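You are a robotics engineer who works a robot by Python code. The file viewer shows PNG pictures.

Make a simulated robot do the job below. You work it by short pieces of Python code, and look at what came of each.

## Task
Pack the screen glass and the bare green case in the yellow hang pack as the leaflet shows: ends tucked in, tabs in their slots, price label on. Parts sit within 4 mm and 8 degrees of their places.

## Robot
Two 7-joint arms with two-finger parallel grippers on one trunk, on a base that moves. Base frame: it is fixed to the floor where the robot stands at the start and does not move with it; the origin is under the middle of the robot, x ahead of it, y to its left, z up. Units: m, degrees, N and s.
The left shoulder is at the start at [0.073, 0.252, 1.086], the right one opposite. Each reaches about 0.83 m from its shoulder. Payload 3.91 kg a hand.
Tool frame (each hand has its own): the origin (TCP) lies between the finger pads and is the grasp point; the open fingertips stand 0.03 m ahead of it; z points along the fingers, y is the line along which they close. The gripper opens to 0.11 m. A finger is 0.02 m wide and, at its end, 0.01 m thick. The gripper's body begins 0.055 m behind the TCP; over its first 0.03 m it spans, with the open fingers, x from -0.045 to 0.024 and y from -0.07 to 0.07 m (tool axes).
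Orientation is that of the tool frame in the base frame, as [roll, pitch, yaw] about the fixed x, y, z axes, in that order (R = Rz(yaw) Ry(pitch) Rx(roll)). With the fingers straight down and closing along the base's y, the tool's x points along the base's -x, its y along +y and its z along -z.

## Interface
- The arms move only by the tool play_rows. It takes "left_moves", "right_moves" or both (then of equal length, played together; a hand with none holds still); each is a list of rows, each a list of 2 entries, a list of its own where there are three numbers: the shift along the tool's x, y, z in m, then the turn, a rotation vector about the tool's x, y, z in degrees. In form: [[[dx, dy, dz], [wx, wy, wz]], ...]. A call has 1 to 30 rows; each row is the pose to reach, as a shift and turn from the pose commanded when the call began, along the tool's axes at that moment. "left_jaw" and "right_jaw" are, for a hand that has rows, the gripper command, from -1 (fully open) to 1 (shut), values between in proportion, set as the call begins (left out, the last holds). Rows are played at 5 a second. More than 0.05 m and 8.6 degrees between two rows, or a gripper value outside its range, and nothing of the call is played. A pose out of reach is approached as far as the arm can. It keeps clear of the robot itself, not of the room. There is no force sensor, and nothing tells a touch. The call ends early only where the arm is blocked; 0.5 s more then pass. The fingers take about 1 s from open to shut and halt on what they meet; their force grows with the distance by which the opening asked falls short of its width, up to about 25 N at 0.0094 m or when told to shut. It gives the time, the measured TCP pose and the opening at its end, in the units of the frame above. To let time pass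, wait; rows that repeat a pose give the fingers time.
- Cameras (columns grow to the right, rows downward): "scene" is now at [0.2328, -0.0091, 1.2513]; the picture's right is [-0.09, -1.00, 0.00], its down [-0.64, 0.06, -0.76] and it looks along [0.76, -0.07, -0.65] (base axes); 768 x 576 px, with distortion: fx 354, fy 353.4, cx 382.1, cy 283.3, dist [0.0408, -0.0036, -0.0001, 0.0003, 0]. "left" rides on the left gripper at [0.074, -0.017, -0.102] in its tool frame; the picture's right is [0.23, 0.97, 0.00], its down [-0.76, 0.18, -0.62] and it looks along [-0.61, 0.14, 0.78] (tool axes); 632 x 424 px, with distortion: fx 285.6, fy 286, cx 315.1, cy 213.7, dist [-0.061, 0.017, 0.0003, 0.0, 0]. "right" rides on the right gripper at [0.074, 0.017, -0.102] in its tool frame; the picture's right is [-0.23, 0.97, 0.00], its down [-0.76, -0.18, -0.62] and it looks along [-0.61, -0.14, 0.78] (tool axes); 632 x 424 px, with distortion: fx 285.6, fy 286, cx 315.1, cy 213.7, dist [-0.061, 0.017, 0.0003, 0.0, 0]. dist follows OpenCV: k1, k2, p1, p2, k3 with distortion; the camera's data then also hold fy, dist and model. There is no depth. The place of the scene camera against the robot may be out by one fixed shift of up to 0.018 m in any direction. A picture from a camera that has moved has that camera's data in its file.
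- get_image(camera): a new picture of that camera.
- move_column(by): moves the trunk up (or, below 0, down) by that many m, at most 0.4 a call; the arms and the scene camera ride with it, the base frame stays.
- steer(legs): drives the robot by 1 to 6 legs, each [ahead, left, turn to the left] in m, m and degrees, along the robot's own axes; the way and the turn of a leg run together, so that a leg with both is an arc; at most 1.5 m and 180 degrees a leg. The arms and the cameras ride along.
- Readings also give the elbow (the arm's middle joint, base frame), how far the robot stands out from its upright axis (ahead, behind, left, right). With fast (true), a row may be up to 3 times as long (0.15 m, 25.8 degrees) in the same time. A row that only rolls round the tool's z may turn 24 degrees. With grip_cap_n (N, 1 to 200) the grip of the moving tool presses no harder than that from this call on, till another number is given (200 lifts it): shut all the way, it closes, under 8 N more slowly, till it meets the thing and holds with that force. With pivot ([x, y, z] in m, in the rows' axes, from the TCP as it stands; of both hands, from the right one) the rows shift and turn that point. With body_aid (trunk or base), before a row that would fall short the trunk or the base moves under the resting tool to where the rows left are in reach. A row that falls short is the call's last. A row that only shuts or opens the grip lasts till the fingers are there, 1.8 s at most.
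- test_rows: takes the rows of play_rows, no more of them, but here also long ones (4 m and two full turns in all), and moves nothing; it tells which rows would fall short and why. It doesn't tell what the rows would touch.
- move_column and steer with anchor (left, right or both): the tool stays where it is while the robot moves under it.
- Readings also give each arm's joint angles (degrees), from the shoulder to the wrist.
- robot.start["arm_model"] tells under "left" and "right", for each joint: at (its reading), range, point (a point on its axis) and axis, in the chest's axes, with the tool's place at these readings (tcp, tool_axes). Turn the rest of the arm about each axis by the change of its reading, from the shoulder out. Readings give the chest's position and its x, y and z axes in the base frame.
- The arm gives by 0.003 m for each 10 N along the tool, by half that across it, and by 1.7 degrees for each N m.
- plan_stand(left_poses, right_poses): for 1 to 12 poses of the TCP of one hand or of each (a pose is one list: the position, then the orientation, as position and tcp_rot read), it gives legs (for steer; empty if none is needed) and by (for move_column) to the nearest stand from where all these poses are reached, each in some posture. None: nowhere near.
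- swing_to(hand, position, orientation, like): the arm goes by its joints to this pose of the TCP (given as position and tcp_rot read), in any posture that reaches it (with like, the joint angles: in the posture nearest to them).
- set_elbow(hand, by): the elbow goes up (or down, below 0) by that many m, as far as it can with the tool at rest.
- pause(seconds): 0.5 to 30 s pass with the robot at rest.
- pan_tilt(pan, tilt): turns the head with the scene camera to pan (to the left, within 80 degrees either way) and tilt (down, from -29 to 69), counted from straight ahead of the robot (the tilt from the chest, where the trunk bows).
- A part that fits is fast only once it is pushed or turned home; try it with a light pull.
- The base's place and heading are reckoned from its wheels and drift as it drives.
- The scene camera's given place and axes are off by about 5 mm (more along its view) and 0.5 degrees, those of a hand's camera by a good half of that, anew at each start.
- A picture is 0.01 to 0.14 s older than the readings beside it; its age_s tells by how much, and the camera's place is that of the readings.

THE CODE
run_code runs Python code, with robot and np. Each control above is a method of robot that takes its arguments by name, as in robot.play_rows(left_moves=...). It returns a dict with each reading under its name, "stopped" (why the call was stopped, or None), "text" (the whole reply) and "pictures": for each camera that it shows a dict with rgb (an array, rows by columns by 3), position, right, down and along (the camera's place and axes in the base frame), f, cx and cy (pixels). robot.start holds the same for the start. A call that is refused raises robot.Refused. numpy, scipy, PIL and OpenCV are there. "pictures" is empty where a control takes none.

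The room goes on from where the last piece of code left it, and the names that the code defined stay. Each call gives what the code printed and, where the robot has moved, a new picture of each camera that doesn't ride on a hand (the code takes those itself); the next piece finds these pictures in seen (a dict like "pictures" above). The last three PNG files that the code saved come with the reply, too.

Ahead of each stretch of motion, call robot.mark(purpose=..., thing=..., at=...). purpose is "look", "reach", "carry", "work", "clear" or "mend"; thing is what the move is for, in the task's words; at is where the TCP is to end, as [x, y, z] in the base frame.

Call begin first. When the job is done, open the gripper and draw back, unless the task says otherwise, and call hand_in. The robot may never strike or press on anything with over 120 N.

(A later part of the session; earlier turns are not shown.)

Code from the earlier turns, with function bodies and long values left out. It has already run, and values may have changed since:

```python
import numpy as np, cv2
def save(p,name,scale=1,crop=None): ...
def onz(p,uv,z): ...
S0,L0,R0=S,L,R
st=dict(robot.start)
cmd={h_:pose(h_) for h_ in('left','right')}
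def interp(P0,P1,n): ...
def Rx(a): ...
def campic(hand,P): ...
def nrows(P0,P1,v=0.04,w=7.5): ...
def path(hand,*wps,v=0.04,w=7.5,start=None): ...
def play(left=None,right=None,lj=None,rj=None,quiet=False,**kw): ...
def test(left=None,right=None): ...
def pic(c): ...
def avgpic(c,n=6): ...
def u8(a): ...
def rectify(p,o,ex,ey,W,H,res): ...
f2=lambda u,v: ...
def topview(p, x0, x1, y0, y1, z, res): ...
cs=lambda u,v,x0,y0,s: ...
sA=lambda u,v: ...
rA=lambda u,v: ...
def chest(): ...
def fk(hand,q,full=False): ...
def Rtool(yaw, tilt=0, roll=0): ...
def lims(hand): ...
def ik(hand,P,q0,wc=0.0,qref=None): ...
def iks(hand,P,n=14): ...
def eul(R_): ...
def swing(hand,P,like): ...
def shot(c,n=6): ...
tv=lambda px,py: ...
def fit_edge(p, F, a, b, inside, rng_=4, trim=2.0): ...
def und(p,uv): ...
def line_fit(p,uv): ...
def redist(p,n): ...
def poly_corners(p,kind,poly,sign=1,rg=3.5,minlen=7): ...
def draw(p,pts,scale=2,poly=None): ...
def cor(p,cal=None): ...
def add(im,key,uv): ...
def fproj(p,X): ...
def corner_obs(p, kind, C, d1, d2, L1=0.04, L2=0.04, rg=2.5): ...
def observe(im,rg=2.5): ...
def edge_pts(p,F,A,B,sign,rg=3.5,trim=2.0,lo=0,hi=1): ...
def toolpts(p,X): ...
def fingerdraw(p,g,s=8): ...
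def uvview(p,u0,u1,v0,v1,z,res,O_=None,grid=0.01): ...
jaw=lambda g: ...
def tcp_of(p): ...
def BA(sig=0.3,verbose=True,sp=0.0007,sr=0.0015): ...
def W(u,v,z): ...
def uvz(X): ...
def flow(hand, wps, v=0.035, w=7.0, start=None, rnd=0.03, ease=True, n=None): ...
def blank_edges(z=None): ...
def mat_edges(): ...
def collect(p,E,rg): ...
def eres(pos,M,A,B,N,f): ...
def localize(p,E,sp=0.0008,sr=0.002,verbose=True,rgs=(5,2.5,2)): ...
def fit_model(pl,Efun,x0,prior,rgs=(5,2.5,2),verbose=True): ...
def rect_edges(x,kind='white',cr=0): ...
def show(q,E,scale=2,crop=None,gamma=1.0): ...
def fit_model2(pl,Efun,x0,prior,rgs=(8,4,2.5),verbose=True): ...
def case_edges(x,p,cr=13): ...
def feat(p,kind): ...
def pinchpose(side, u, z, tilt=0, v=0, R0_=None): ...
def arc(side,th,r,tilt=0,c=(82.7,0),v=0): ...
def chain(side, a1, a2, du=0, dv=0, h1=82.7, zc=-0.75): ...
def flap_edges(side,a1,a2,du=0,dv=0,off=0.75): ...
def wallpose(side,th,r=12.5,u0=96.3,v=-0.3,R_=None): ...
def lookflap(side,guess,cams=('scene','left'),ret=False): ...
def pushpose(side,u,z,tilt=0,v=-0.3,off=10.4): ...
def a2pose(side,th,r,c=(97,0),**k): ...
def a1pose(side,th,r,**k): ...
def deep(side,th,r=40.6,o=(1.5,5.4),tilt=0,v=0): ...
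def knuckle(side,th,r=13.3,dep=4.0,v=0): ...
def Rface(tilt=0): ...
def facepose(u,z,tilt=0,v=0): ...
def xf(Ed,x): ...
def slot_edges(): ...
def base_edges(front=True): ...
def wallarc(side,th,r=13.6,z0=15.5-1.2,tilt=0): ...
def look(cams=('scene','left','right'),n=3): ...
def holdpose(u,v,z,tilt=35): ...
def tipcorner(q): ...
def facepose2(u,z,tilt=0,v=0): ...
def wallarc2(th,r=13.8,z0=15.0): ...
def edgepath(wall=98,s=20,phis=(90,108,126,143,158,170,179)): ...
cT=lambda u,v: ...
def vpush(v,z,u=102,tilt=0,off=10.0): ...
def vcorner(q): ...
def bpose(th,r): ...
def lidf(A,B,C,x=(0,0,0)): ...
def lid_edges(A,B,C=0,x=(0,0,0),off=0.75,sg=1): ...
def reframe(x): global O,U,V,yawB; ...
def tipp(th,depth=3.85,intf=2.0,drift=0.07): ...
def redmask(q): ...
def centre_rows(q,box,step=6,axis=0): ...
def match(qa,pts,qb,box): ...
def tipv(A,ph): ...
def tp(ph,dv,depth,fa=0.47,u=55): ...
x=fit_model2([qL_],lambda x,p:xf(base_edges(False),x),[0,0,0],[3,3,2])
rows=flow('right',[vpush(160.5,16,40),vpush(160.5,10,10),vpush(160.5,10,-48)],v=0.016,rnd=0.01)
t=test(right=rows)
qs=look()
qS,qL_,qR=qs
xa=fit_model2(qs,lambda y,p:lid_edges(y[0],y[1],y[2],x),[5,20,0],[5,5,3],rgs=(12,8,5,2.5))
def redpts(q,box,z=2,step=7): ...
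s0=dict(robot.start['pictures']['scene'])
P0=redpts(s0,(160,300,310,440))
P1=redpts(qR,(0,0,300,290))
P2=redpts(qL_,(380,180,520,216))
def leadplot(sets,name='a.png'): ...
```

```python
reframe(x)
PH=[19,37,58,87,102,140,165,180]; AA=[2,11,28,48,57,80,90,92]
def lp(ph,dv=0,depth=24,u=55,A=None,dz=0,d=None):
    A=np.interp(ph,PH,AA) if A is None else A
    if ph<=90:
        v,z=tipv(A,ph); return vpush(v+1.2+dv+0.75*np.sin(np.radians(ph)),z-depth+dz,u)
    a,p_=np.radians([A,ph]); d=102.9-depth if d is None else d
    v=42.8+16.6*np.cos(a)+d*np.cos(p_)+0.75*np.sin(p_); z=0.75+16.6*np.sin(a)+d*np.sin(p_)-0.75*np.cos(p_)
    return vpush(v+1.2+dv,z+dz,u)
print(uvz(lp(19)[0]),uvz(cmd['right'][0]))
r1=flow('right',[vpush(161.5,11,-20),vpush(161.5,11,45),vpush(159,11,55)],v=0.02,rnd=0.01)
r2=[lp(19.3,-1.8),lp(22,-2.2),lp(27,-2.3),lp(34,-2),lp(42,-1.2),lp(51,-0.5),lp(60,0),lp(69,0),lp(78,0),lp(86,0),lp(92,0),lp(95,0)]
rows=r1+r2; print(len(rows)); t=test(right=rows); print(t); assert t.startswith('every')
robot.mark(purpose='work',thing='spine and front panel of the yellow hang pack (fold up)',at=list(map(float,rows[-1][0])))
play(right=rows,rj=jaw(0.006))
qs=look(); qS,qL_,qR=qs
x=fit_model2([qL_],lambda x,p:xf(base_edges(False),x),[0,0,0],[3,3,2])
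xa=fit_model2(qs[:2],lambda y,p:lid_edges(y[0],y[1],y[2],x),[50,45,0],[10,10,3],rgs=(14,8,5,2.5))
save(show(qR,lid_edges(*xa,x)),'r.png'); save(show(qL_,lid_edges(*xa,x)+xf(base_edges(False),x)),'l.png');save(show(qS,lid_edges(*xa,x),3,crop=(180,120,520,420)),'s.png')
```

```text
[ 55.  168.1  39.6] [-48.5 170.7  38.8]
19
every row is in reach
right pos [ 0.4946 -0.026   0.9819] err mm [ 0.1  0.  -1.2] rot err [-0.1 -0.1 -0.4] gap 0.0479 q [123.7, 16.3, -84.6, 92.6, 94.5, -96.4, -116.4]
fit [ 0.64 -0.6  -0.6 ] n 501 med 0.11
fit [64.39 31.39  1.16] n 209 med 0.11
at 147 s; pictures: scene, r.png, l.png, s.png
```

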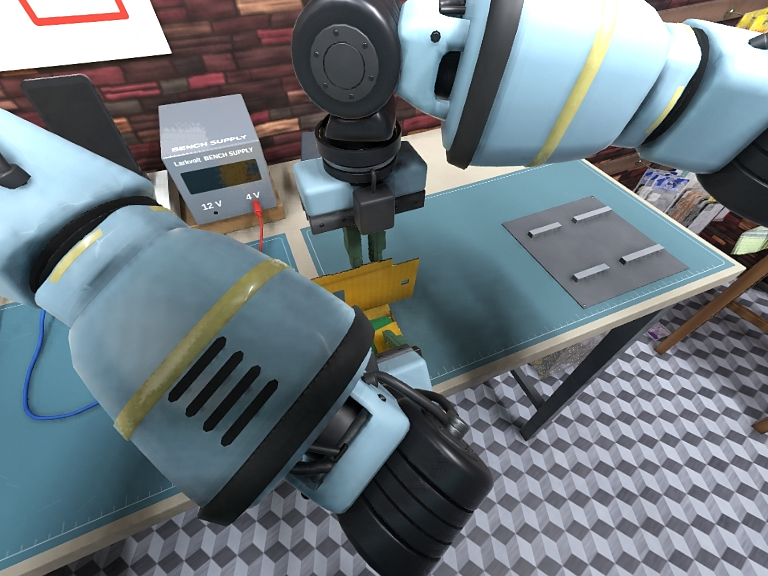

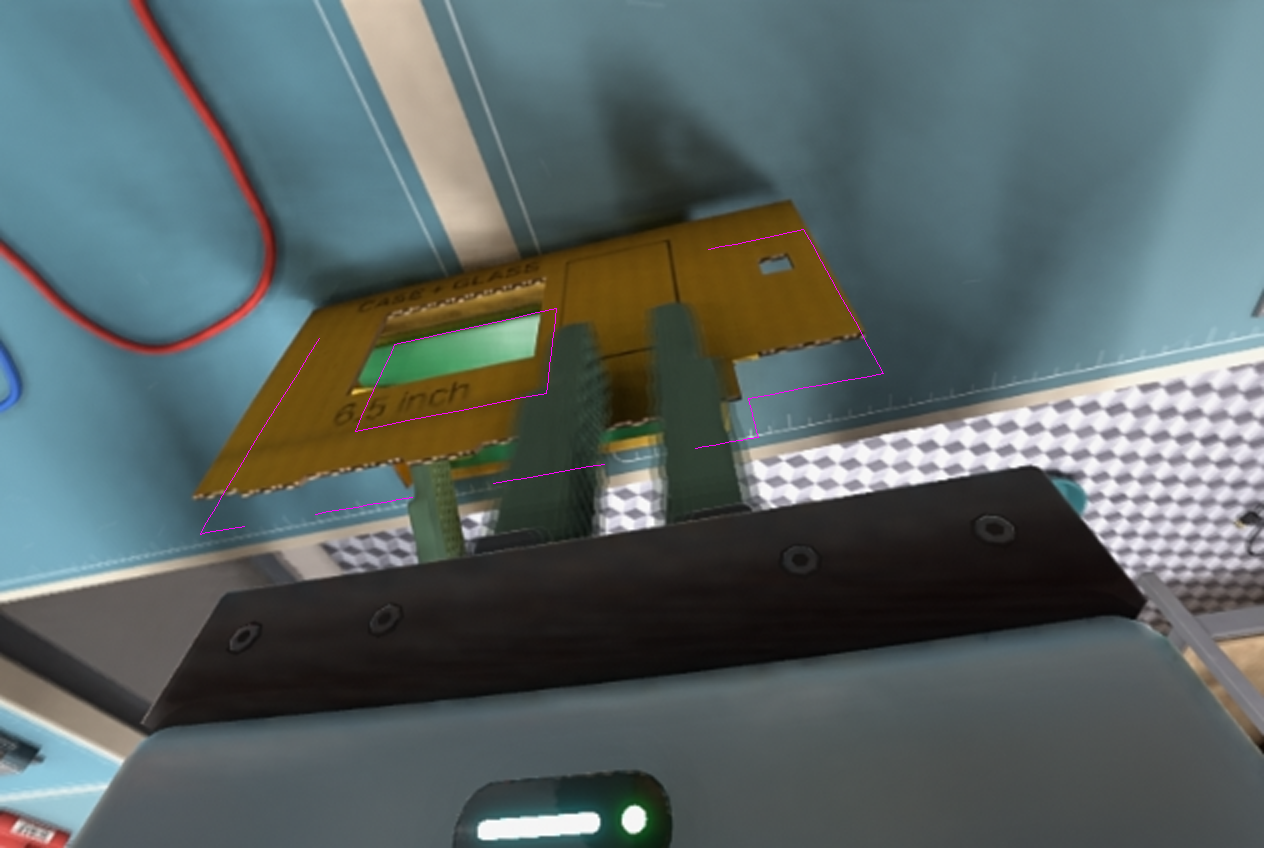

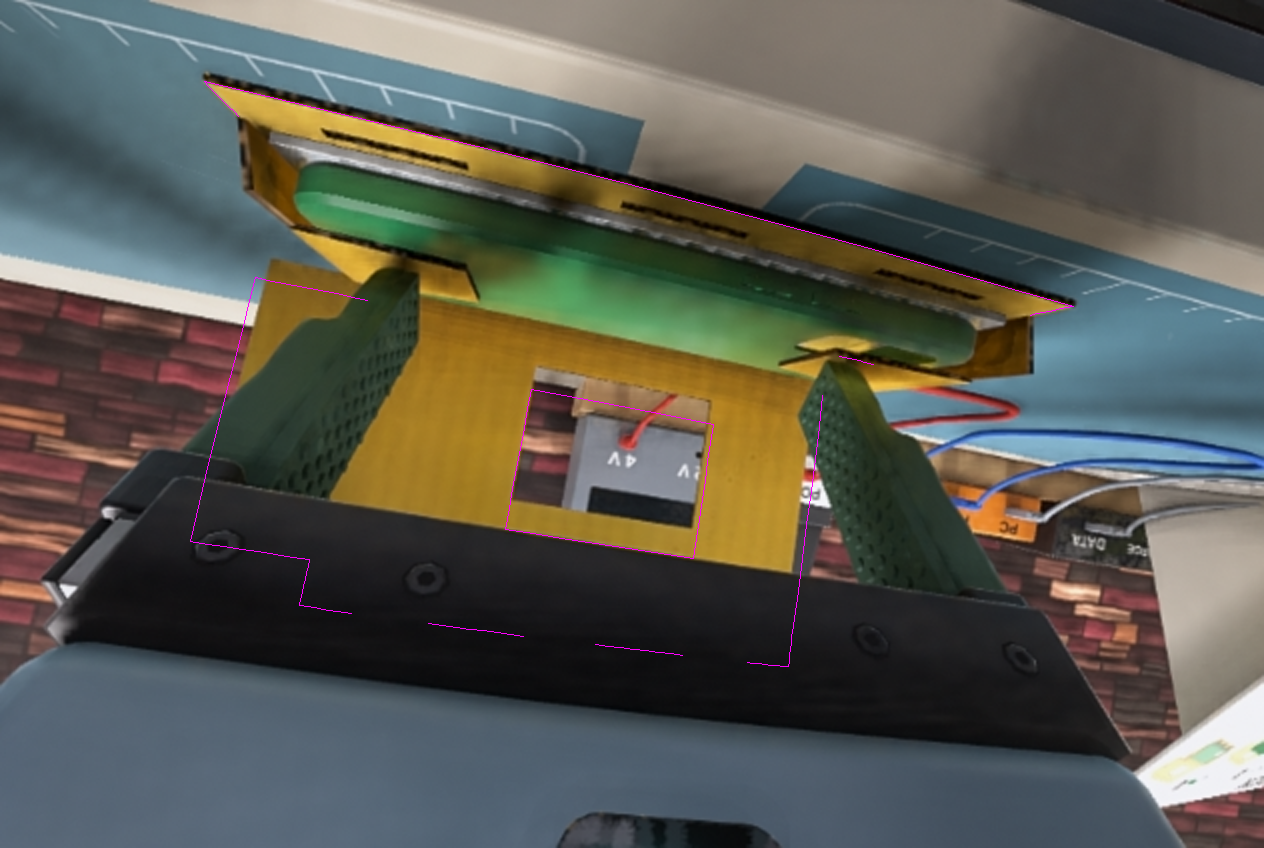

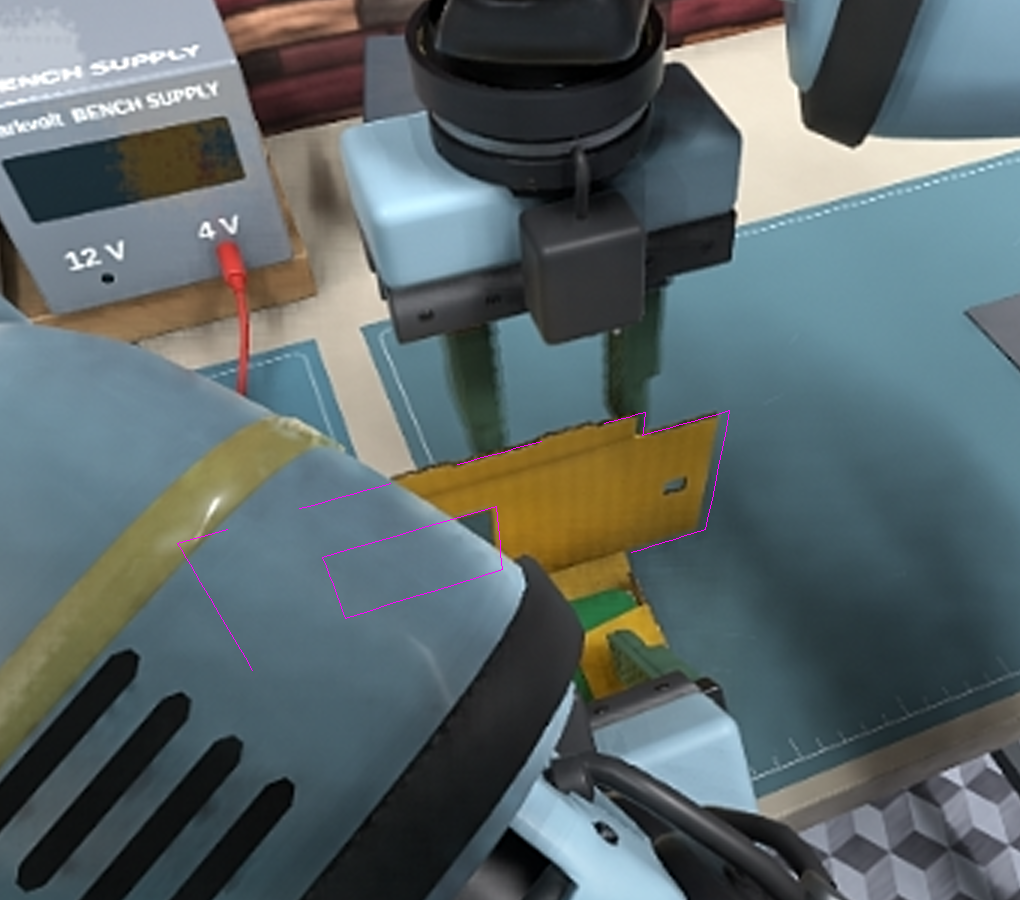

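```python
qs=look(); qS,qL_,qR=qs
x=fit_model2([qL_],lambda x,p:xf(base_edges(False),x),[0,0,0],[3,3,2])
def lidE(y,p,x=None):
    x=globals()['x'] if x is None else x
    f=lidf(y[0],y[1],y[2],x); n=np.cross(f(10,100,0)-f(0,100,0),f(0,110,0)-f(0,100,0))
    inner=(p['position']-f(0,100,0))@n>0
    return lid_edges(y[0],y[1],y[2],x,off=0.75 if inner else -0.75,sg=1 if inner else -1)
xa=fit_model2(qs,lidE,[27,68,0],[10,10,3],rgs=(12,8,5,2.5))
save(show(qR,lidE(xa,qR),gamma=0.7),'r.png'); save(show(qL_,lidE(xa,qL_)+xf(base_edges(False),x)),'l.png');save(show(qS,lidE(xa,qS),3,crop=(180,120,520,420)),'s.png')
print(vcorner(qR))
```

```text
fit [ 0.55 -0.61 -0.6 ] n 499 med 0.1
fit [21.97 74.75  7.63] n 716 med 0.66
[54.9 47.3 92. ]
at 147 s; pictures: r.png, l.png, s.png
```

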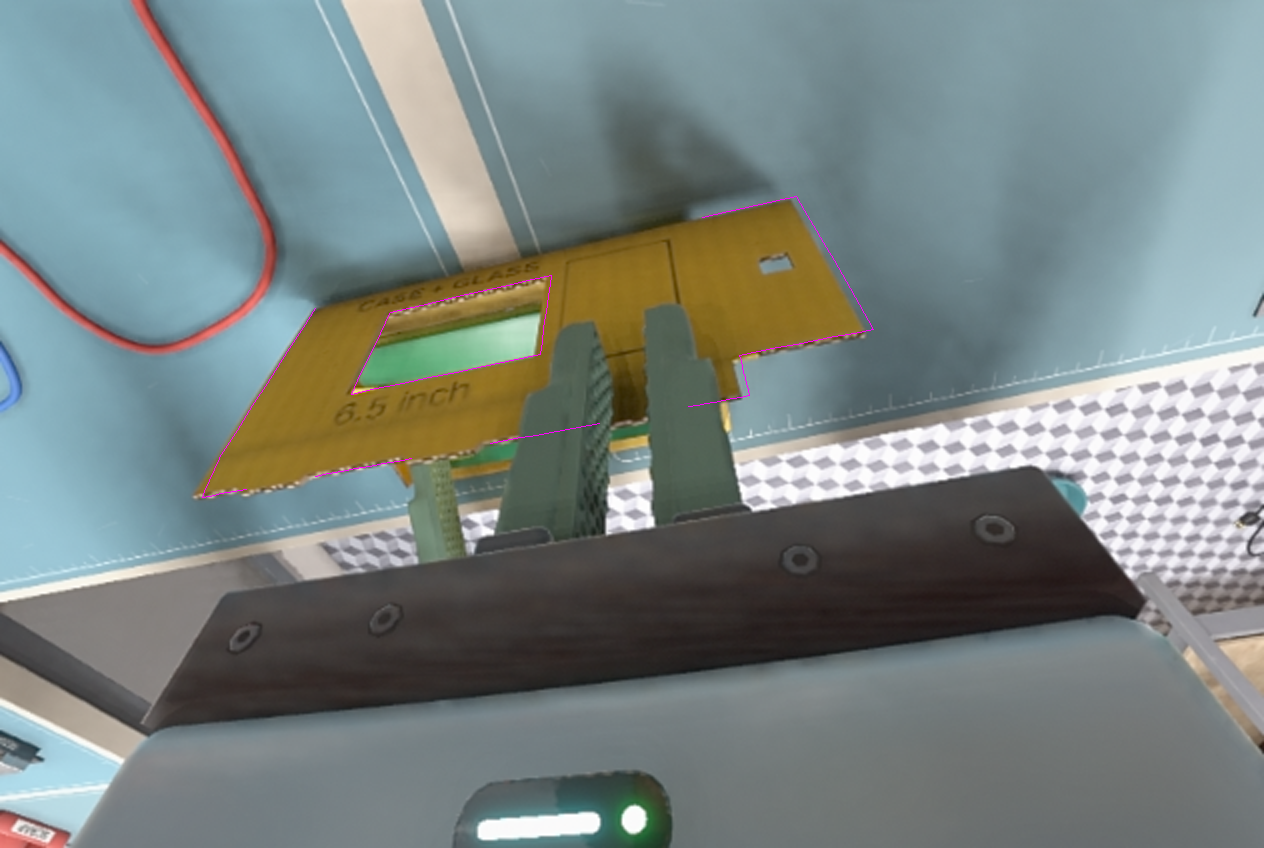

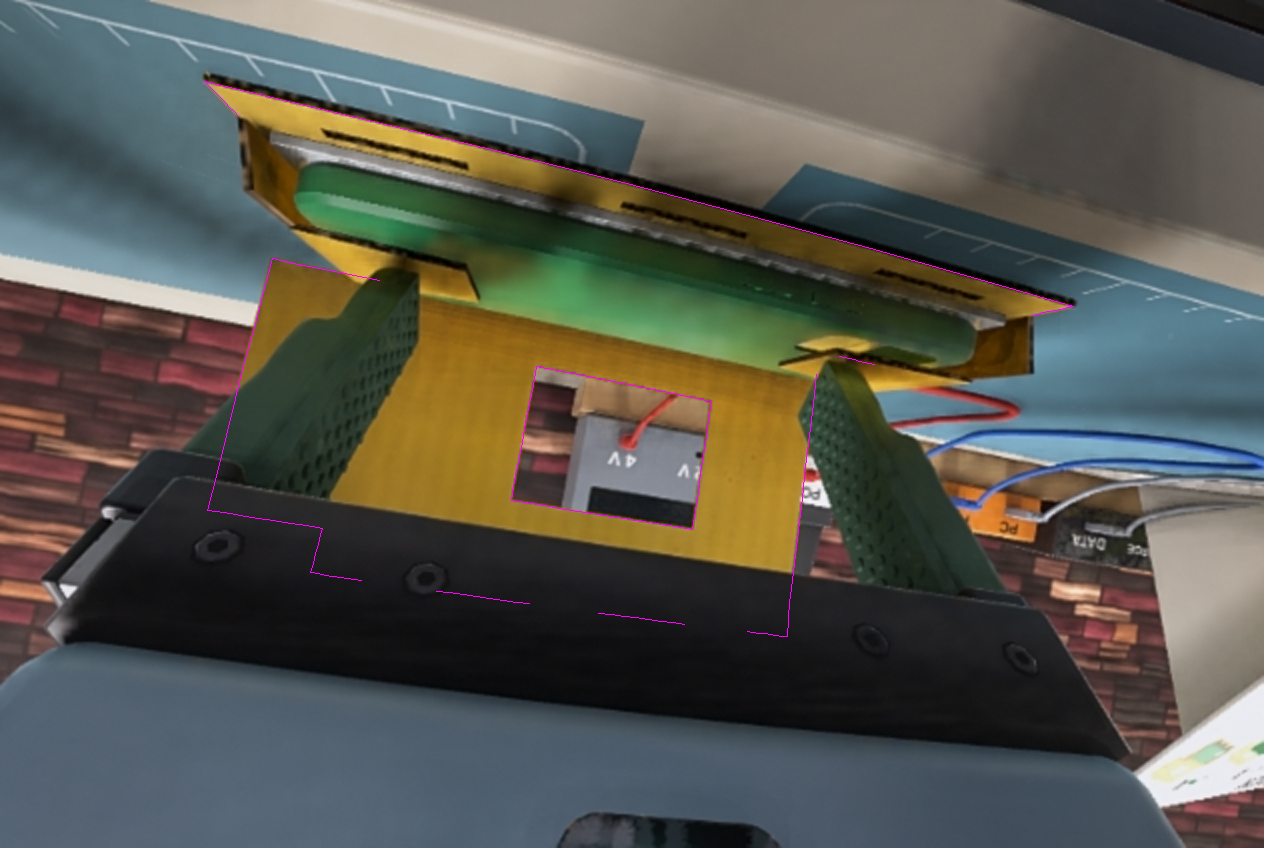

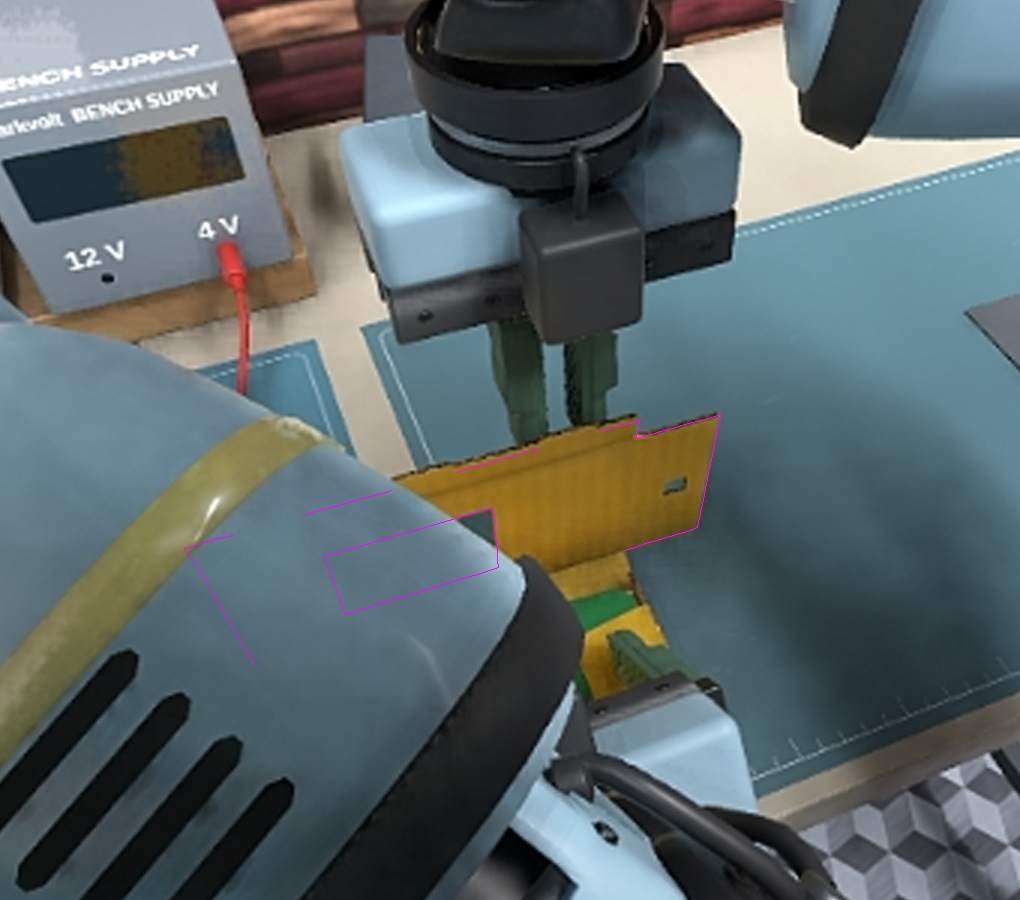

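```python
reframe(x); x=np.zeros(3)
def lp2(A,B,d,u=55,dv=0,dz=0):
    a,p_=np.radians([A,A+B])
    return vpush(42.8+16.6*np.cos(a)+d*np.cos(p_)+0.75*np.sin(p_)+0.5+dv,0.75+16.6*np.sin(a)+d*np.sin(p_)-0.75*np.cos(p_)+dz,u)
print(uvz(cmd['right'][0]),uvz(lp2(22,75,86)[0]))
rows=[lp2(*a) for a in [(22,75,80),(21,75.5,67),(20,76.5,53),(20,78,44),(24,78,42),(31,77,44),(38,76,48),(45,75,53),(52,75,59),(58,75,64),(62,75,68)]]
t=test(right=rows); print(t); assert t.startswith('every')
robot.mark(purpose='work',thing='spine and front panel of the yellow hang pack (fold over)',at=list(map(float,rows[-1][0])))
play(right=rows)
qs=look(); qS,qL_,qR=qs
x=fit_model2([qL_],lambda x,p:xf(base_edges(False),x),[0,0,0],[3,3,2])
best=[]
for A0 in (25,40,55):
    xa=fit_model2(qs[1:],lidE,[A0,137-A0,0],[10,10,3],rgs=(12,8,5,2.5))
save(show(qR,lidE(xa,qR),gamma=0.7),'r.png'); save(show(qL_,lidE(xa,qL_)+xf(base_edges(False),x)),'l.png');save(show(qS,lidE(xa,qS),3,crop=(180,120,520,420)),'s.png')
print(vcorner(qR))
```

```text
[ 53.8  59.1 121.4] [ 55.   59.  121.2]
every row is in reach
right pos [ 0.4486 -0.0394  0.9525] err mm [-0.1 -1.7 -0.3] rot err [-0.  -0.  -0.1] gap 0.0078 q [120.0, 20.5, -85.6, 105.0, 92.2, -94.3, -108.1]
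fit [ 0.   -0.02  0.01] n 500 med 0.1
fit [ 25.29 111.93   0.63] n 1029 med 0.64
fit [ 25.3  111.93   0.63] n 1029 med 0.64
fit [ 25.3  111.93   0.61] n 1029 med 0.64
[55.7  0.5 60.1]
at 149 s; pictures: scene, r.png, l.png, s.png
```

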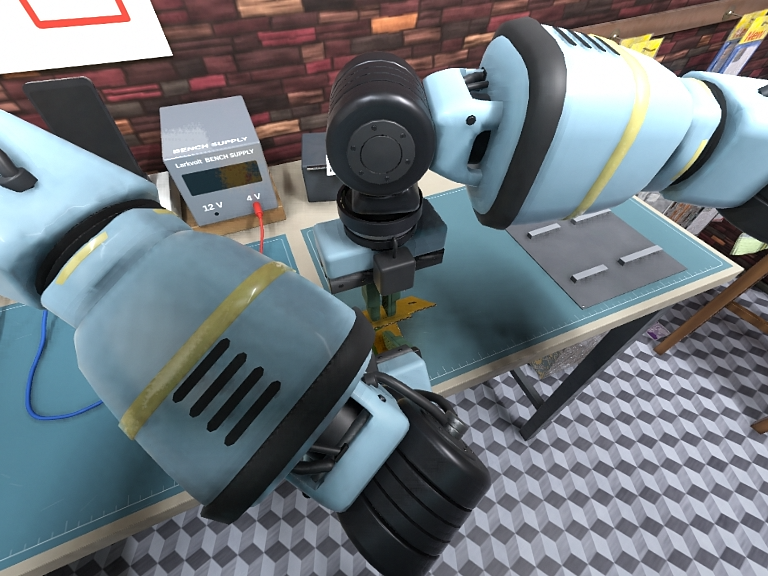

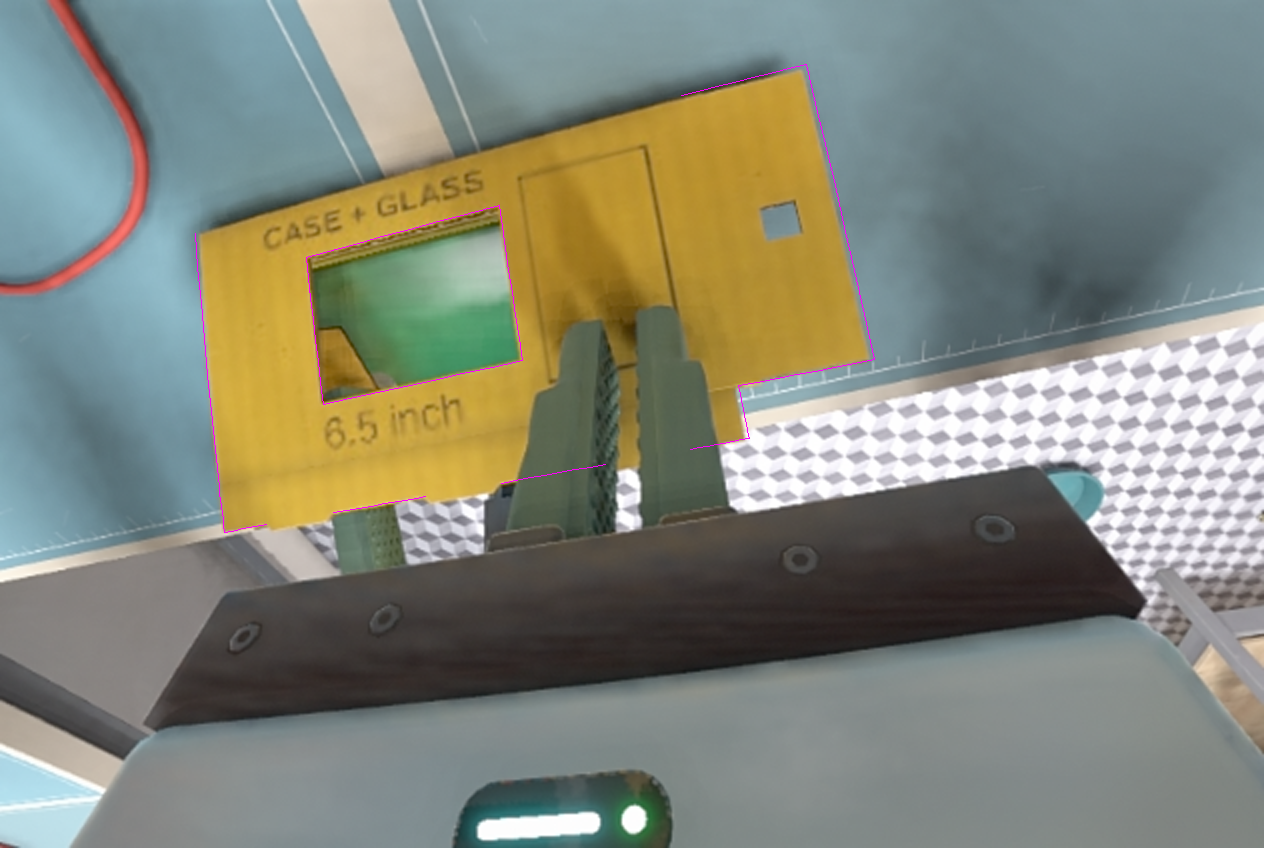

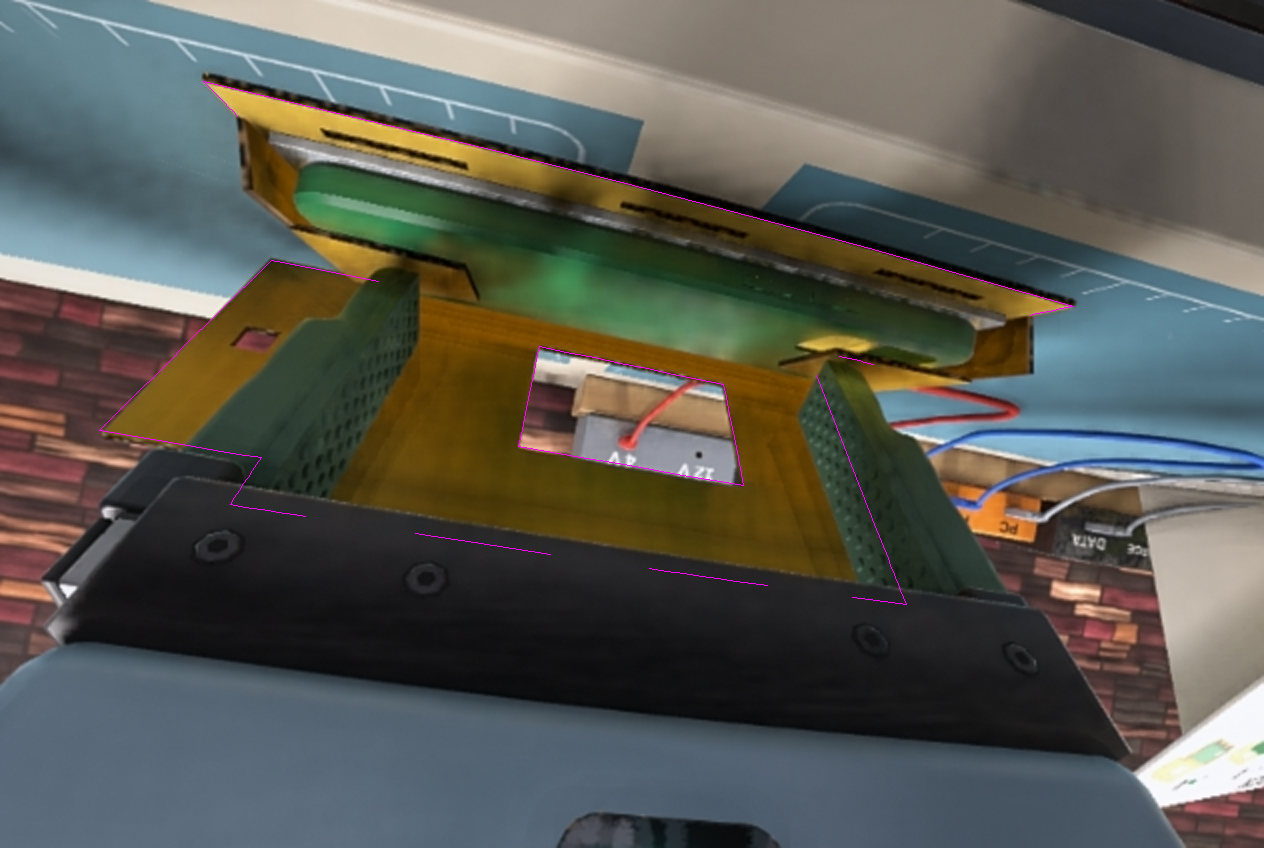

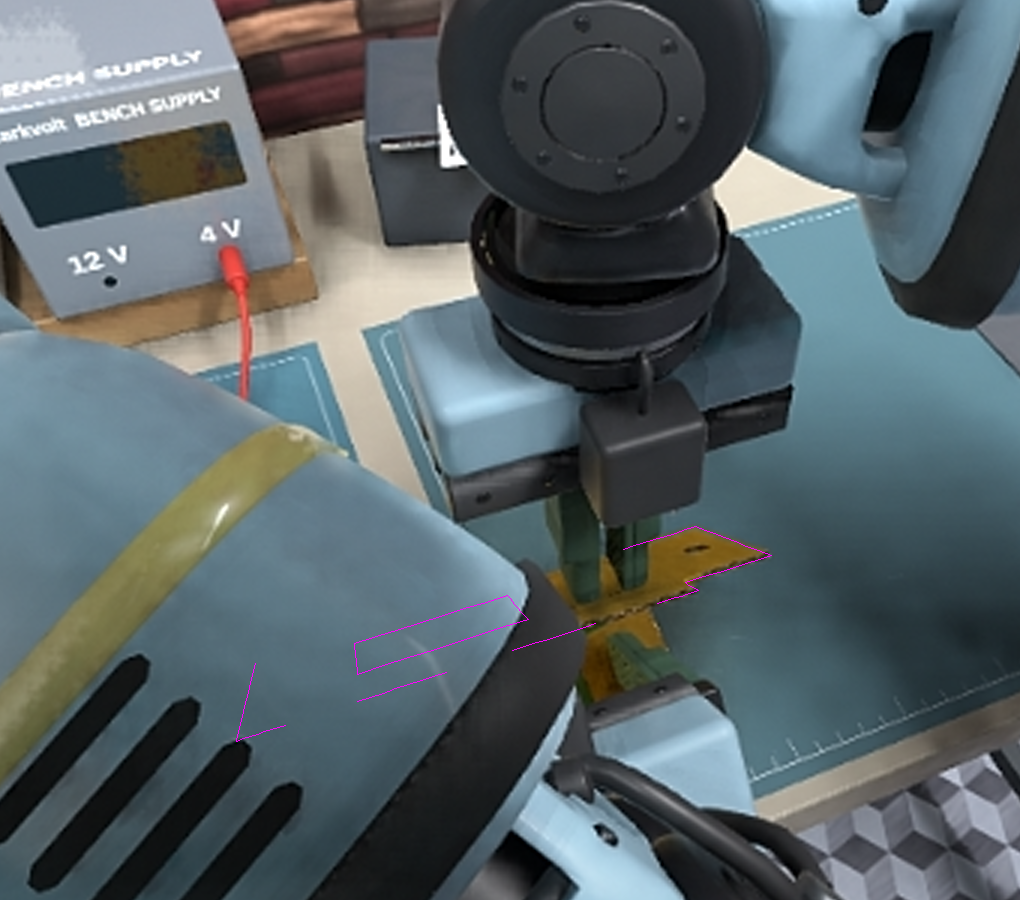

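```python
def hook(A,ph,depth=15,dv=0,tilt=15,u=2):
    a,p_,t=np.radians([A,ph,tilt])
    v=42.8+16.6*np.cos(a)+67.1*np.cos(p_)+0.75*np.sin(p_); z=0.75+16.6*np.sin(a)+67.1*np.sin(p_)-0.75*np.cos(p_)
    return vpush(v-depth*np.sin(t)+0.8+dv,z-depth*np.cos(t),u,tilt)
def onlid(A,B,d,u,tilt):
    a,p_=np.radians([A,A+B])
    return vpush(42.8+16.6*np.cos(a)+d*np.cos(p_)+0.75*np.sin(p_)+0.5,0.75+16.6*np.sin(a)+d*np.sin(p_)-0.75*np.cos(p_),u,tilt)
ra=[onlid(24,112,78,49,2),onlid(23,112,75,36,6),onlid(22,112,71,20,10),onlid(22,112,66,7,13),onlid(21,112,59,2,15),hook(20,131,12),hook(21,133,15)]
rb=[hook(24,138),hook(30,142,dv=-0.5),hook(40,143,dv=-1),hook(52,143,dv=-1.5),hook(64,143,dv=-2),hook(76,143,dv=-2),hook(86,143,dv=-2),hook(91,143,dv=-2)]
L0c=cmd['left']; Lp=(L0c[0]-np.array([0,0,0.003]),L0c[1])
la=interp(L0c,Lp,4)
for r_ in ra+rb: print(uvz(r_[0]+r_[1]@np.array([-0.01,0,0.03])),end=' ')
t=test(left=la,right=ra+rb); print(t)
```

```text
[49.   2.9 61. ] [36.   6.1 59.6] [20.   9.9 57.3] [ 7.  13.4 53.7] [ 2.  19.1 49.1] [ 2.  12.6 44.7] [ 2.  10.  40.6] [ 2.   5.5 37.2] [ 2.   1.2 35.2] [ 2.  -1.7 36.7] [ 2.  -4.7 39.1] [ 2.  -8.1 40.9] [  2.  -11.4  42.1] [  2.  -14.3  42.6] [  2.  -15.7  42.6] every row is in reach
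at 149 s; pictures: scene
```

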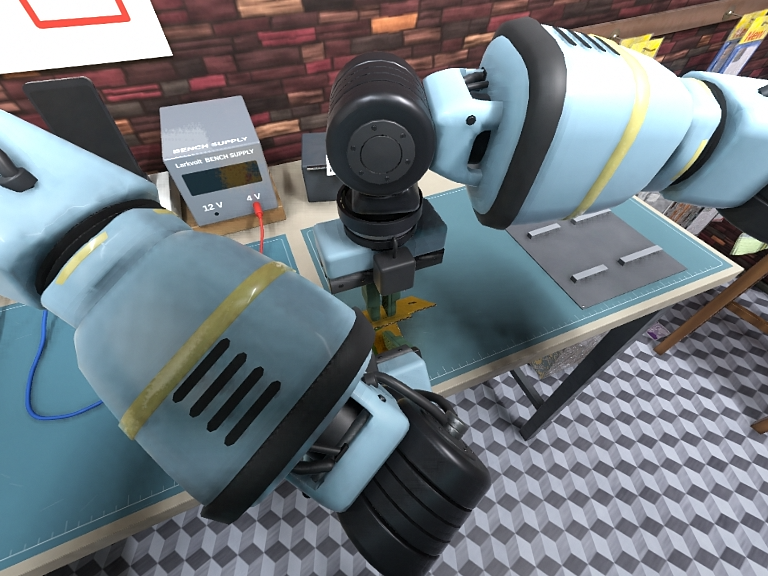

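```python
ra=[onlid(24,112,78,49,2),onlid(23,112,75,36,6),onlid(22,112,71,20,10),onlid(22,112,66,7,13),onlid(21,112,61,2,15),hook(21,132,11),hook(22,135,15)]
rows=ra+[hook(25,139),hook(31,142,dv=-0.5),hook(41,143,dv=-1),hook(52,143,dv=-1.5),hook(60,143,dv=-2)]
t=test(left=la,right=rows); assert t.startswith('every')
robot.mark(purpose='work',thing='spine of the yellow hang pack (pull up)',at=list(map(float,rows[-1][0])))
play(left=la,right=rows)
qs=look(); qS,qL_,qR=qs
x=fit_model2([qL_],lambda x,p:xf(base_edges(False),x),[0,0,0],[3,3,2])
for A0 in (40,55):
    xa=fit_model2(qs[1:],lidE,[A0,143-A0,0],[10,10,3],rgs=(12,8,5,2.5))
save(show(qR,lidE(xa,qR),gamma=0.7),'r.png'); save(show(qL_,lidE(xa,qL_)+xf(base_edges(False),x),gamma=0.7),'l.png')
print(vcorner(qR))
```

```text
left pos [0.4015 0.0059 0.9011] err mm [ 1.6 -1.1  6.9] rot err [ 0.3 -1.4  0.1] gap 0.1044 q [133.7, -4.5, -115.6, 124.9, 57.1, -102.6, 146.6]
right pos [0.4362 0.0122 0.9266] err mm [ 0.8 -1.4 -1.9] rot err [-0.1 -0.2 -0.2] gap 0.0078 q [117.4, 8.7, -86.9, 89.2, 101.8, -98.5, -111.0]
fit [0.03 0.   0.  ] n 506 med 0.11
fit [58.16 85.53  2.82] n 1164 med 0.62
fit [58.16 85.54  2.78] n 1164 med 0.62
[ 3.3 -6.1 38.5]
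at 152 s; pictures: scene, r.png, l.png
```

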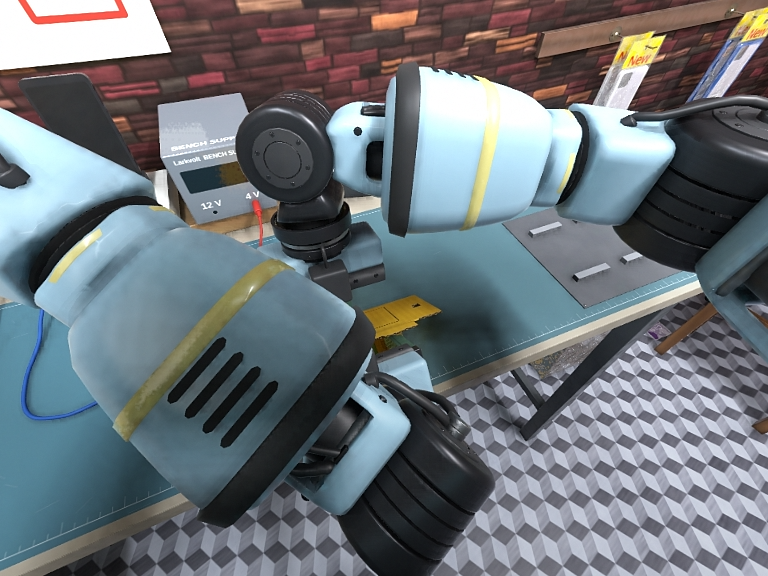

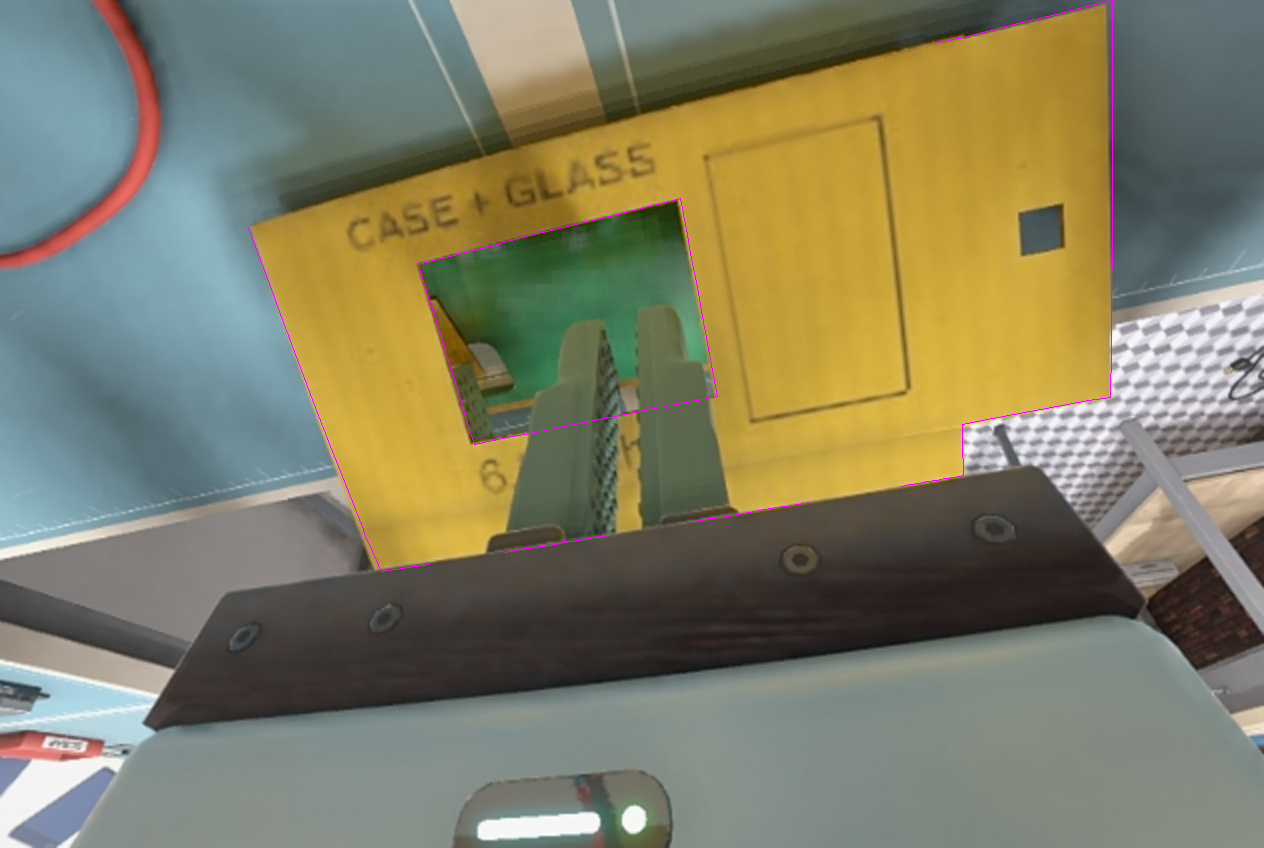

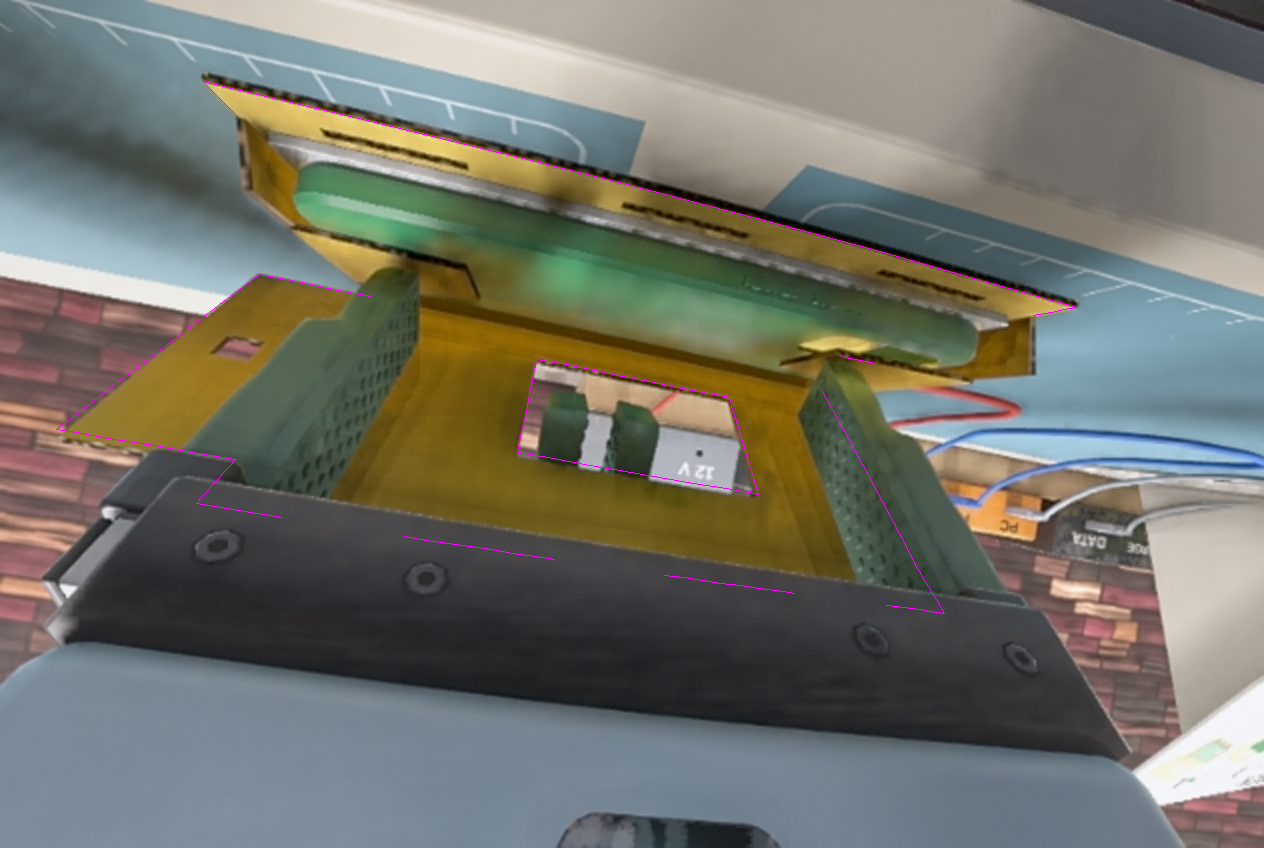

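```python
rows=[hook(66,143,dv=-2),hook(76,143,dv=-2.3),hook(86,143,dv=-2.6),hook(93,143,dv=-3)]
t=test(right=rows); assert t.startswith('every')
robot.mark(purpose='work',thing='spine of the yellow hang pack (pull up)',at=list(map(float,rows[-1][0])))
play(right=rows)
qs=look(); qS,qL_,qR=qs
x=fit_model2([qL_],lambda x,p:xf(base_edges(False),x),[0,0,0],[3,3,2])
for A0 in (80,90):
    xa=fit_model2(qs[1:],lidE,[A0,143-A0,0],[10,10,3],rgs=(12,8,5,2.5))
save(show(qR,lidE(xa,qR),gamma=0.7),'r.png'); save(show(qL_,lidE(xa,qL_)+xf(base_edges(False),x),gamma=0.7),'l.png')
print(vcorner(qR))
```

```text
right pos [0.4257 0.0106 0.9295] err mm [ 0.2 -0.7 -1.2] rot err [-0.  -0.2 -0.2] gap 0.0078 q [117.4, 9.5, -86.5, 91.8, 102.1, -98.5, -109.1]
fit [0.3  0.62 0.05] n 166 med 0.08
fit [106.1   38.09   1.45] n 1073 med 0.93
fit [106.09  38.1    1.45] n 1073 med 0.92
[  2.2 -18.5  40.3]
at 153 s; pictures: scene, r.png, l.png
```

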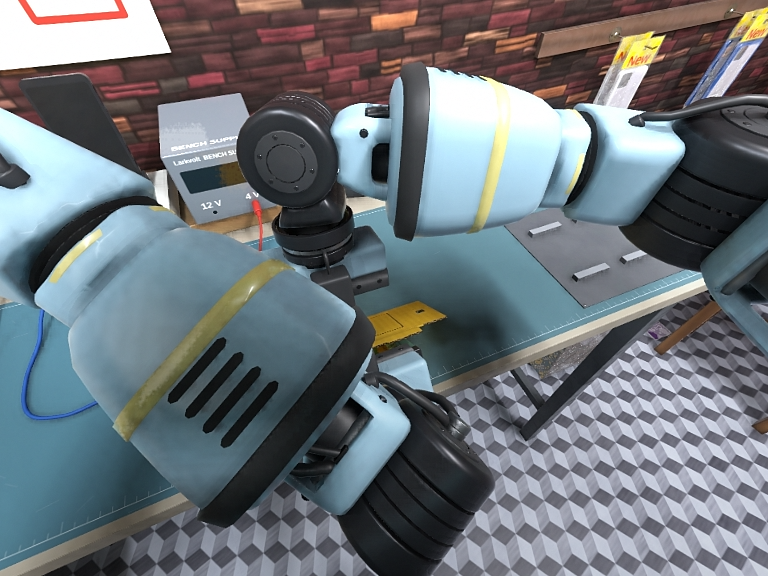

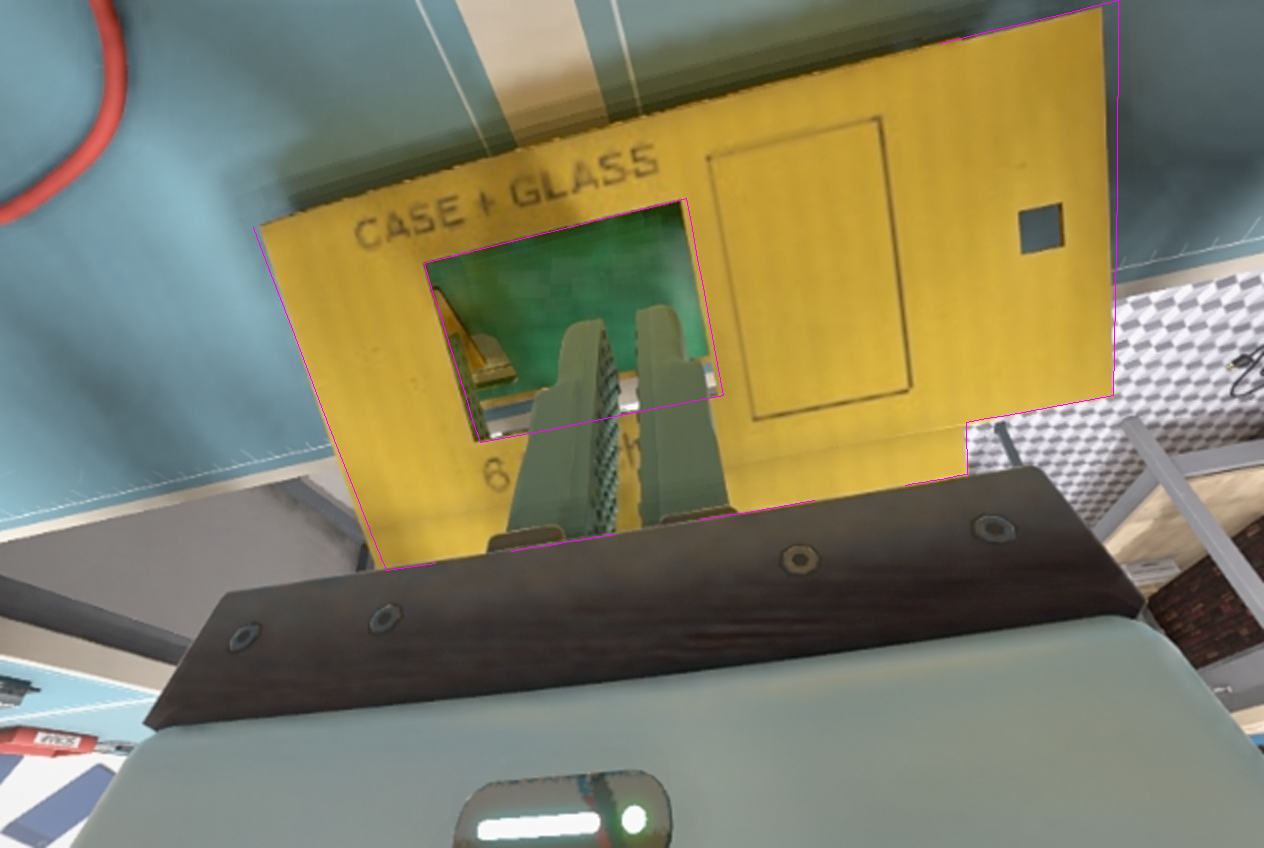

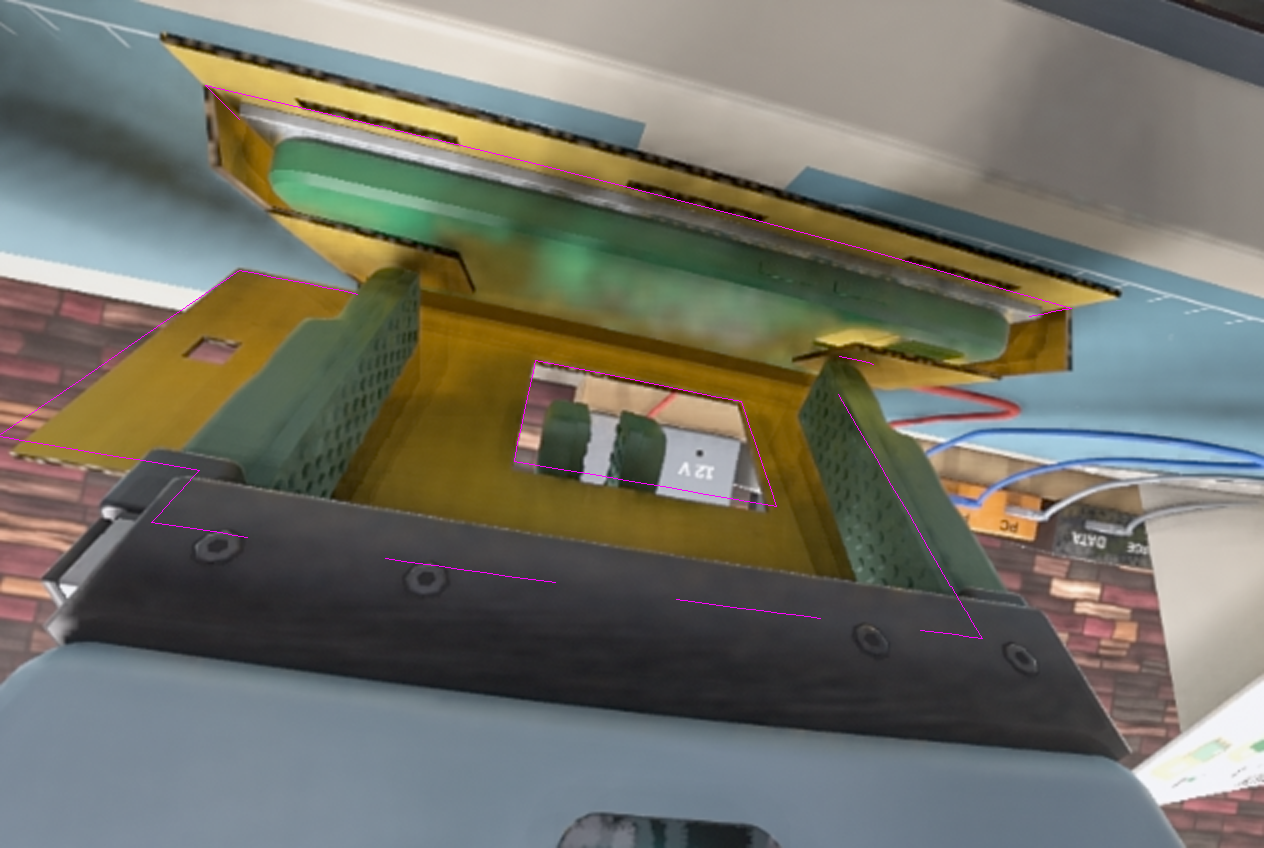

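```python
print(st['left_position'],st['left_tcp_rot'],(np.array(st['left_position'])-cmd['left'][0])*1000, st['left_finger_gap'])
print(uvz(qL_['position']),vcorner(qL_))
x=fit_model2([qL_],lambda x,p:xf(base_edges(False),x),[0,-11,0],[5,5,3],rgs=(8,5,2.5))
for A0 in (60,80):
    xa=fit_model2(qs[1:],lidE,[A0,143-A0,0],[10,10,3],rgs=(12,8,5,2.5))
save(show(qR,lidE(xa,qR),gamma=0.7),'r.png'); save(show(qL_,lidE(xa,qL_)+xf(base_edges(False)+slot_edges(),x),3,gamma=0.7,crop=(0,0,632,300)),'l.png')
```

```text
[0.401, 0.0056, 0.9011] [-179.9, 51.4, -165.2] [ 1.0702 -1.3759  6.8559] 0.1044
[  21.5 -151.1   43.9] [ 1.7  2.4 28.1]
fit [ 0.58 -9.99  0.08] n 552 med 0.09
fit [69.06 73.59  8.21] n 1049 med 0.67
fit [69.06 73.62  8.07] n 1047 med 0.66
at 153 s; pictures: r.png, l.png
```

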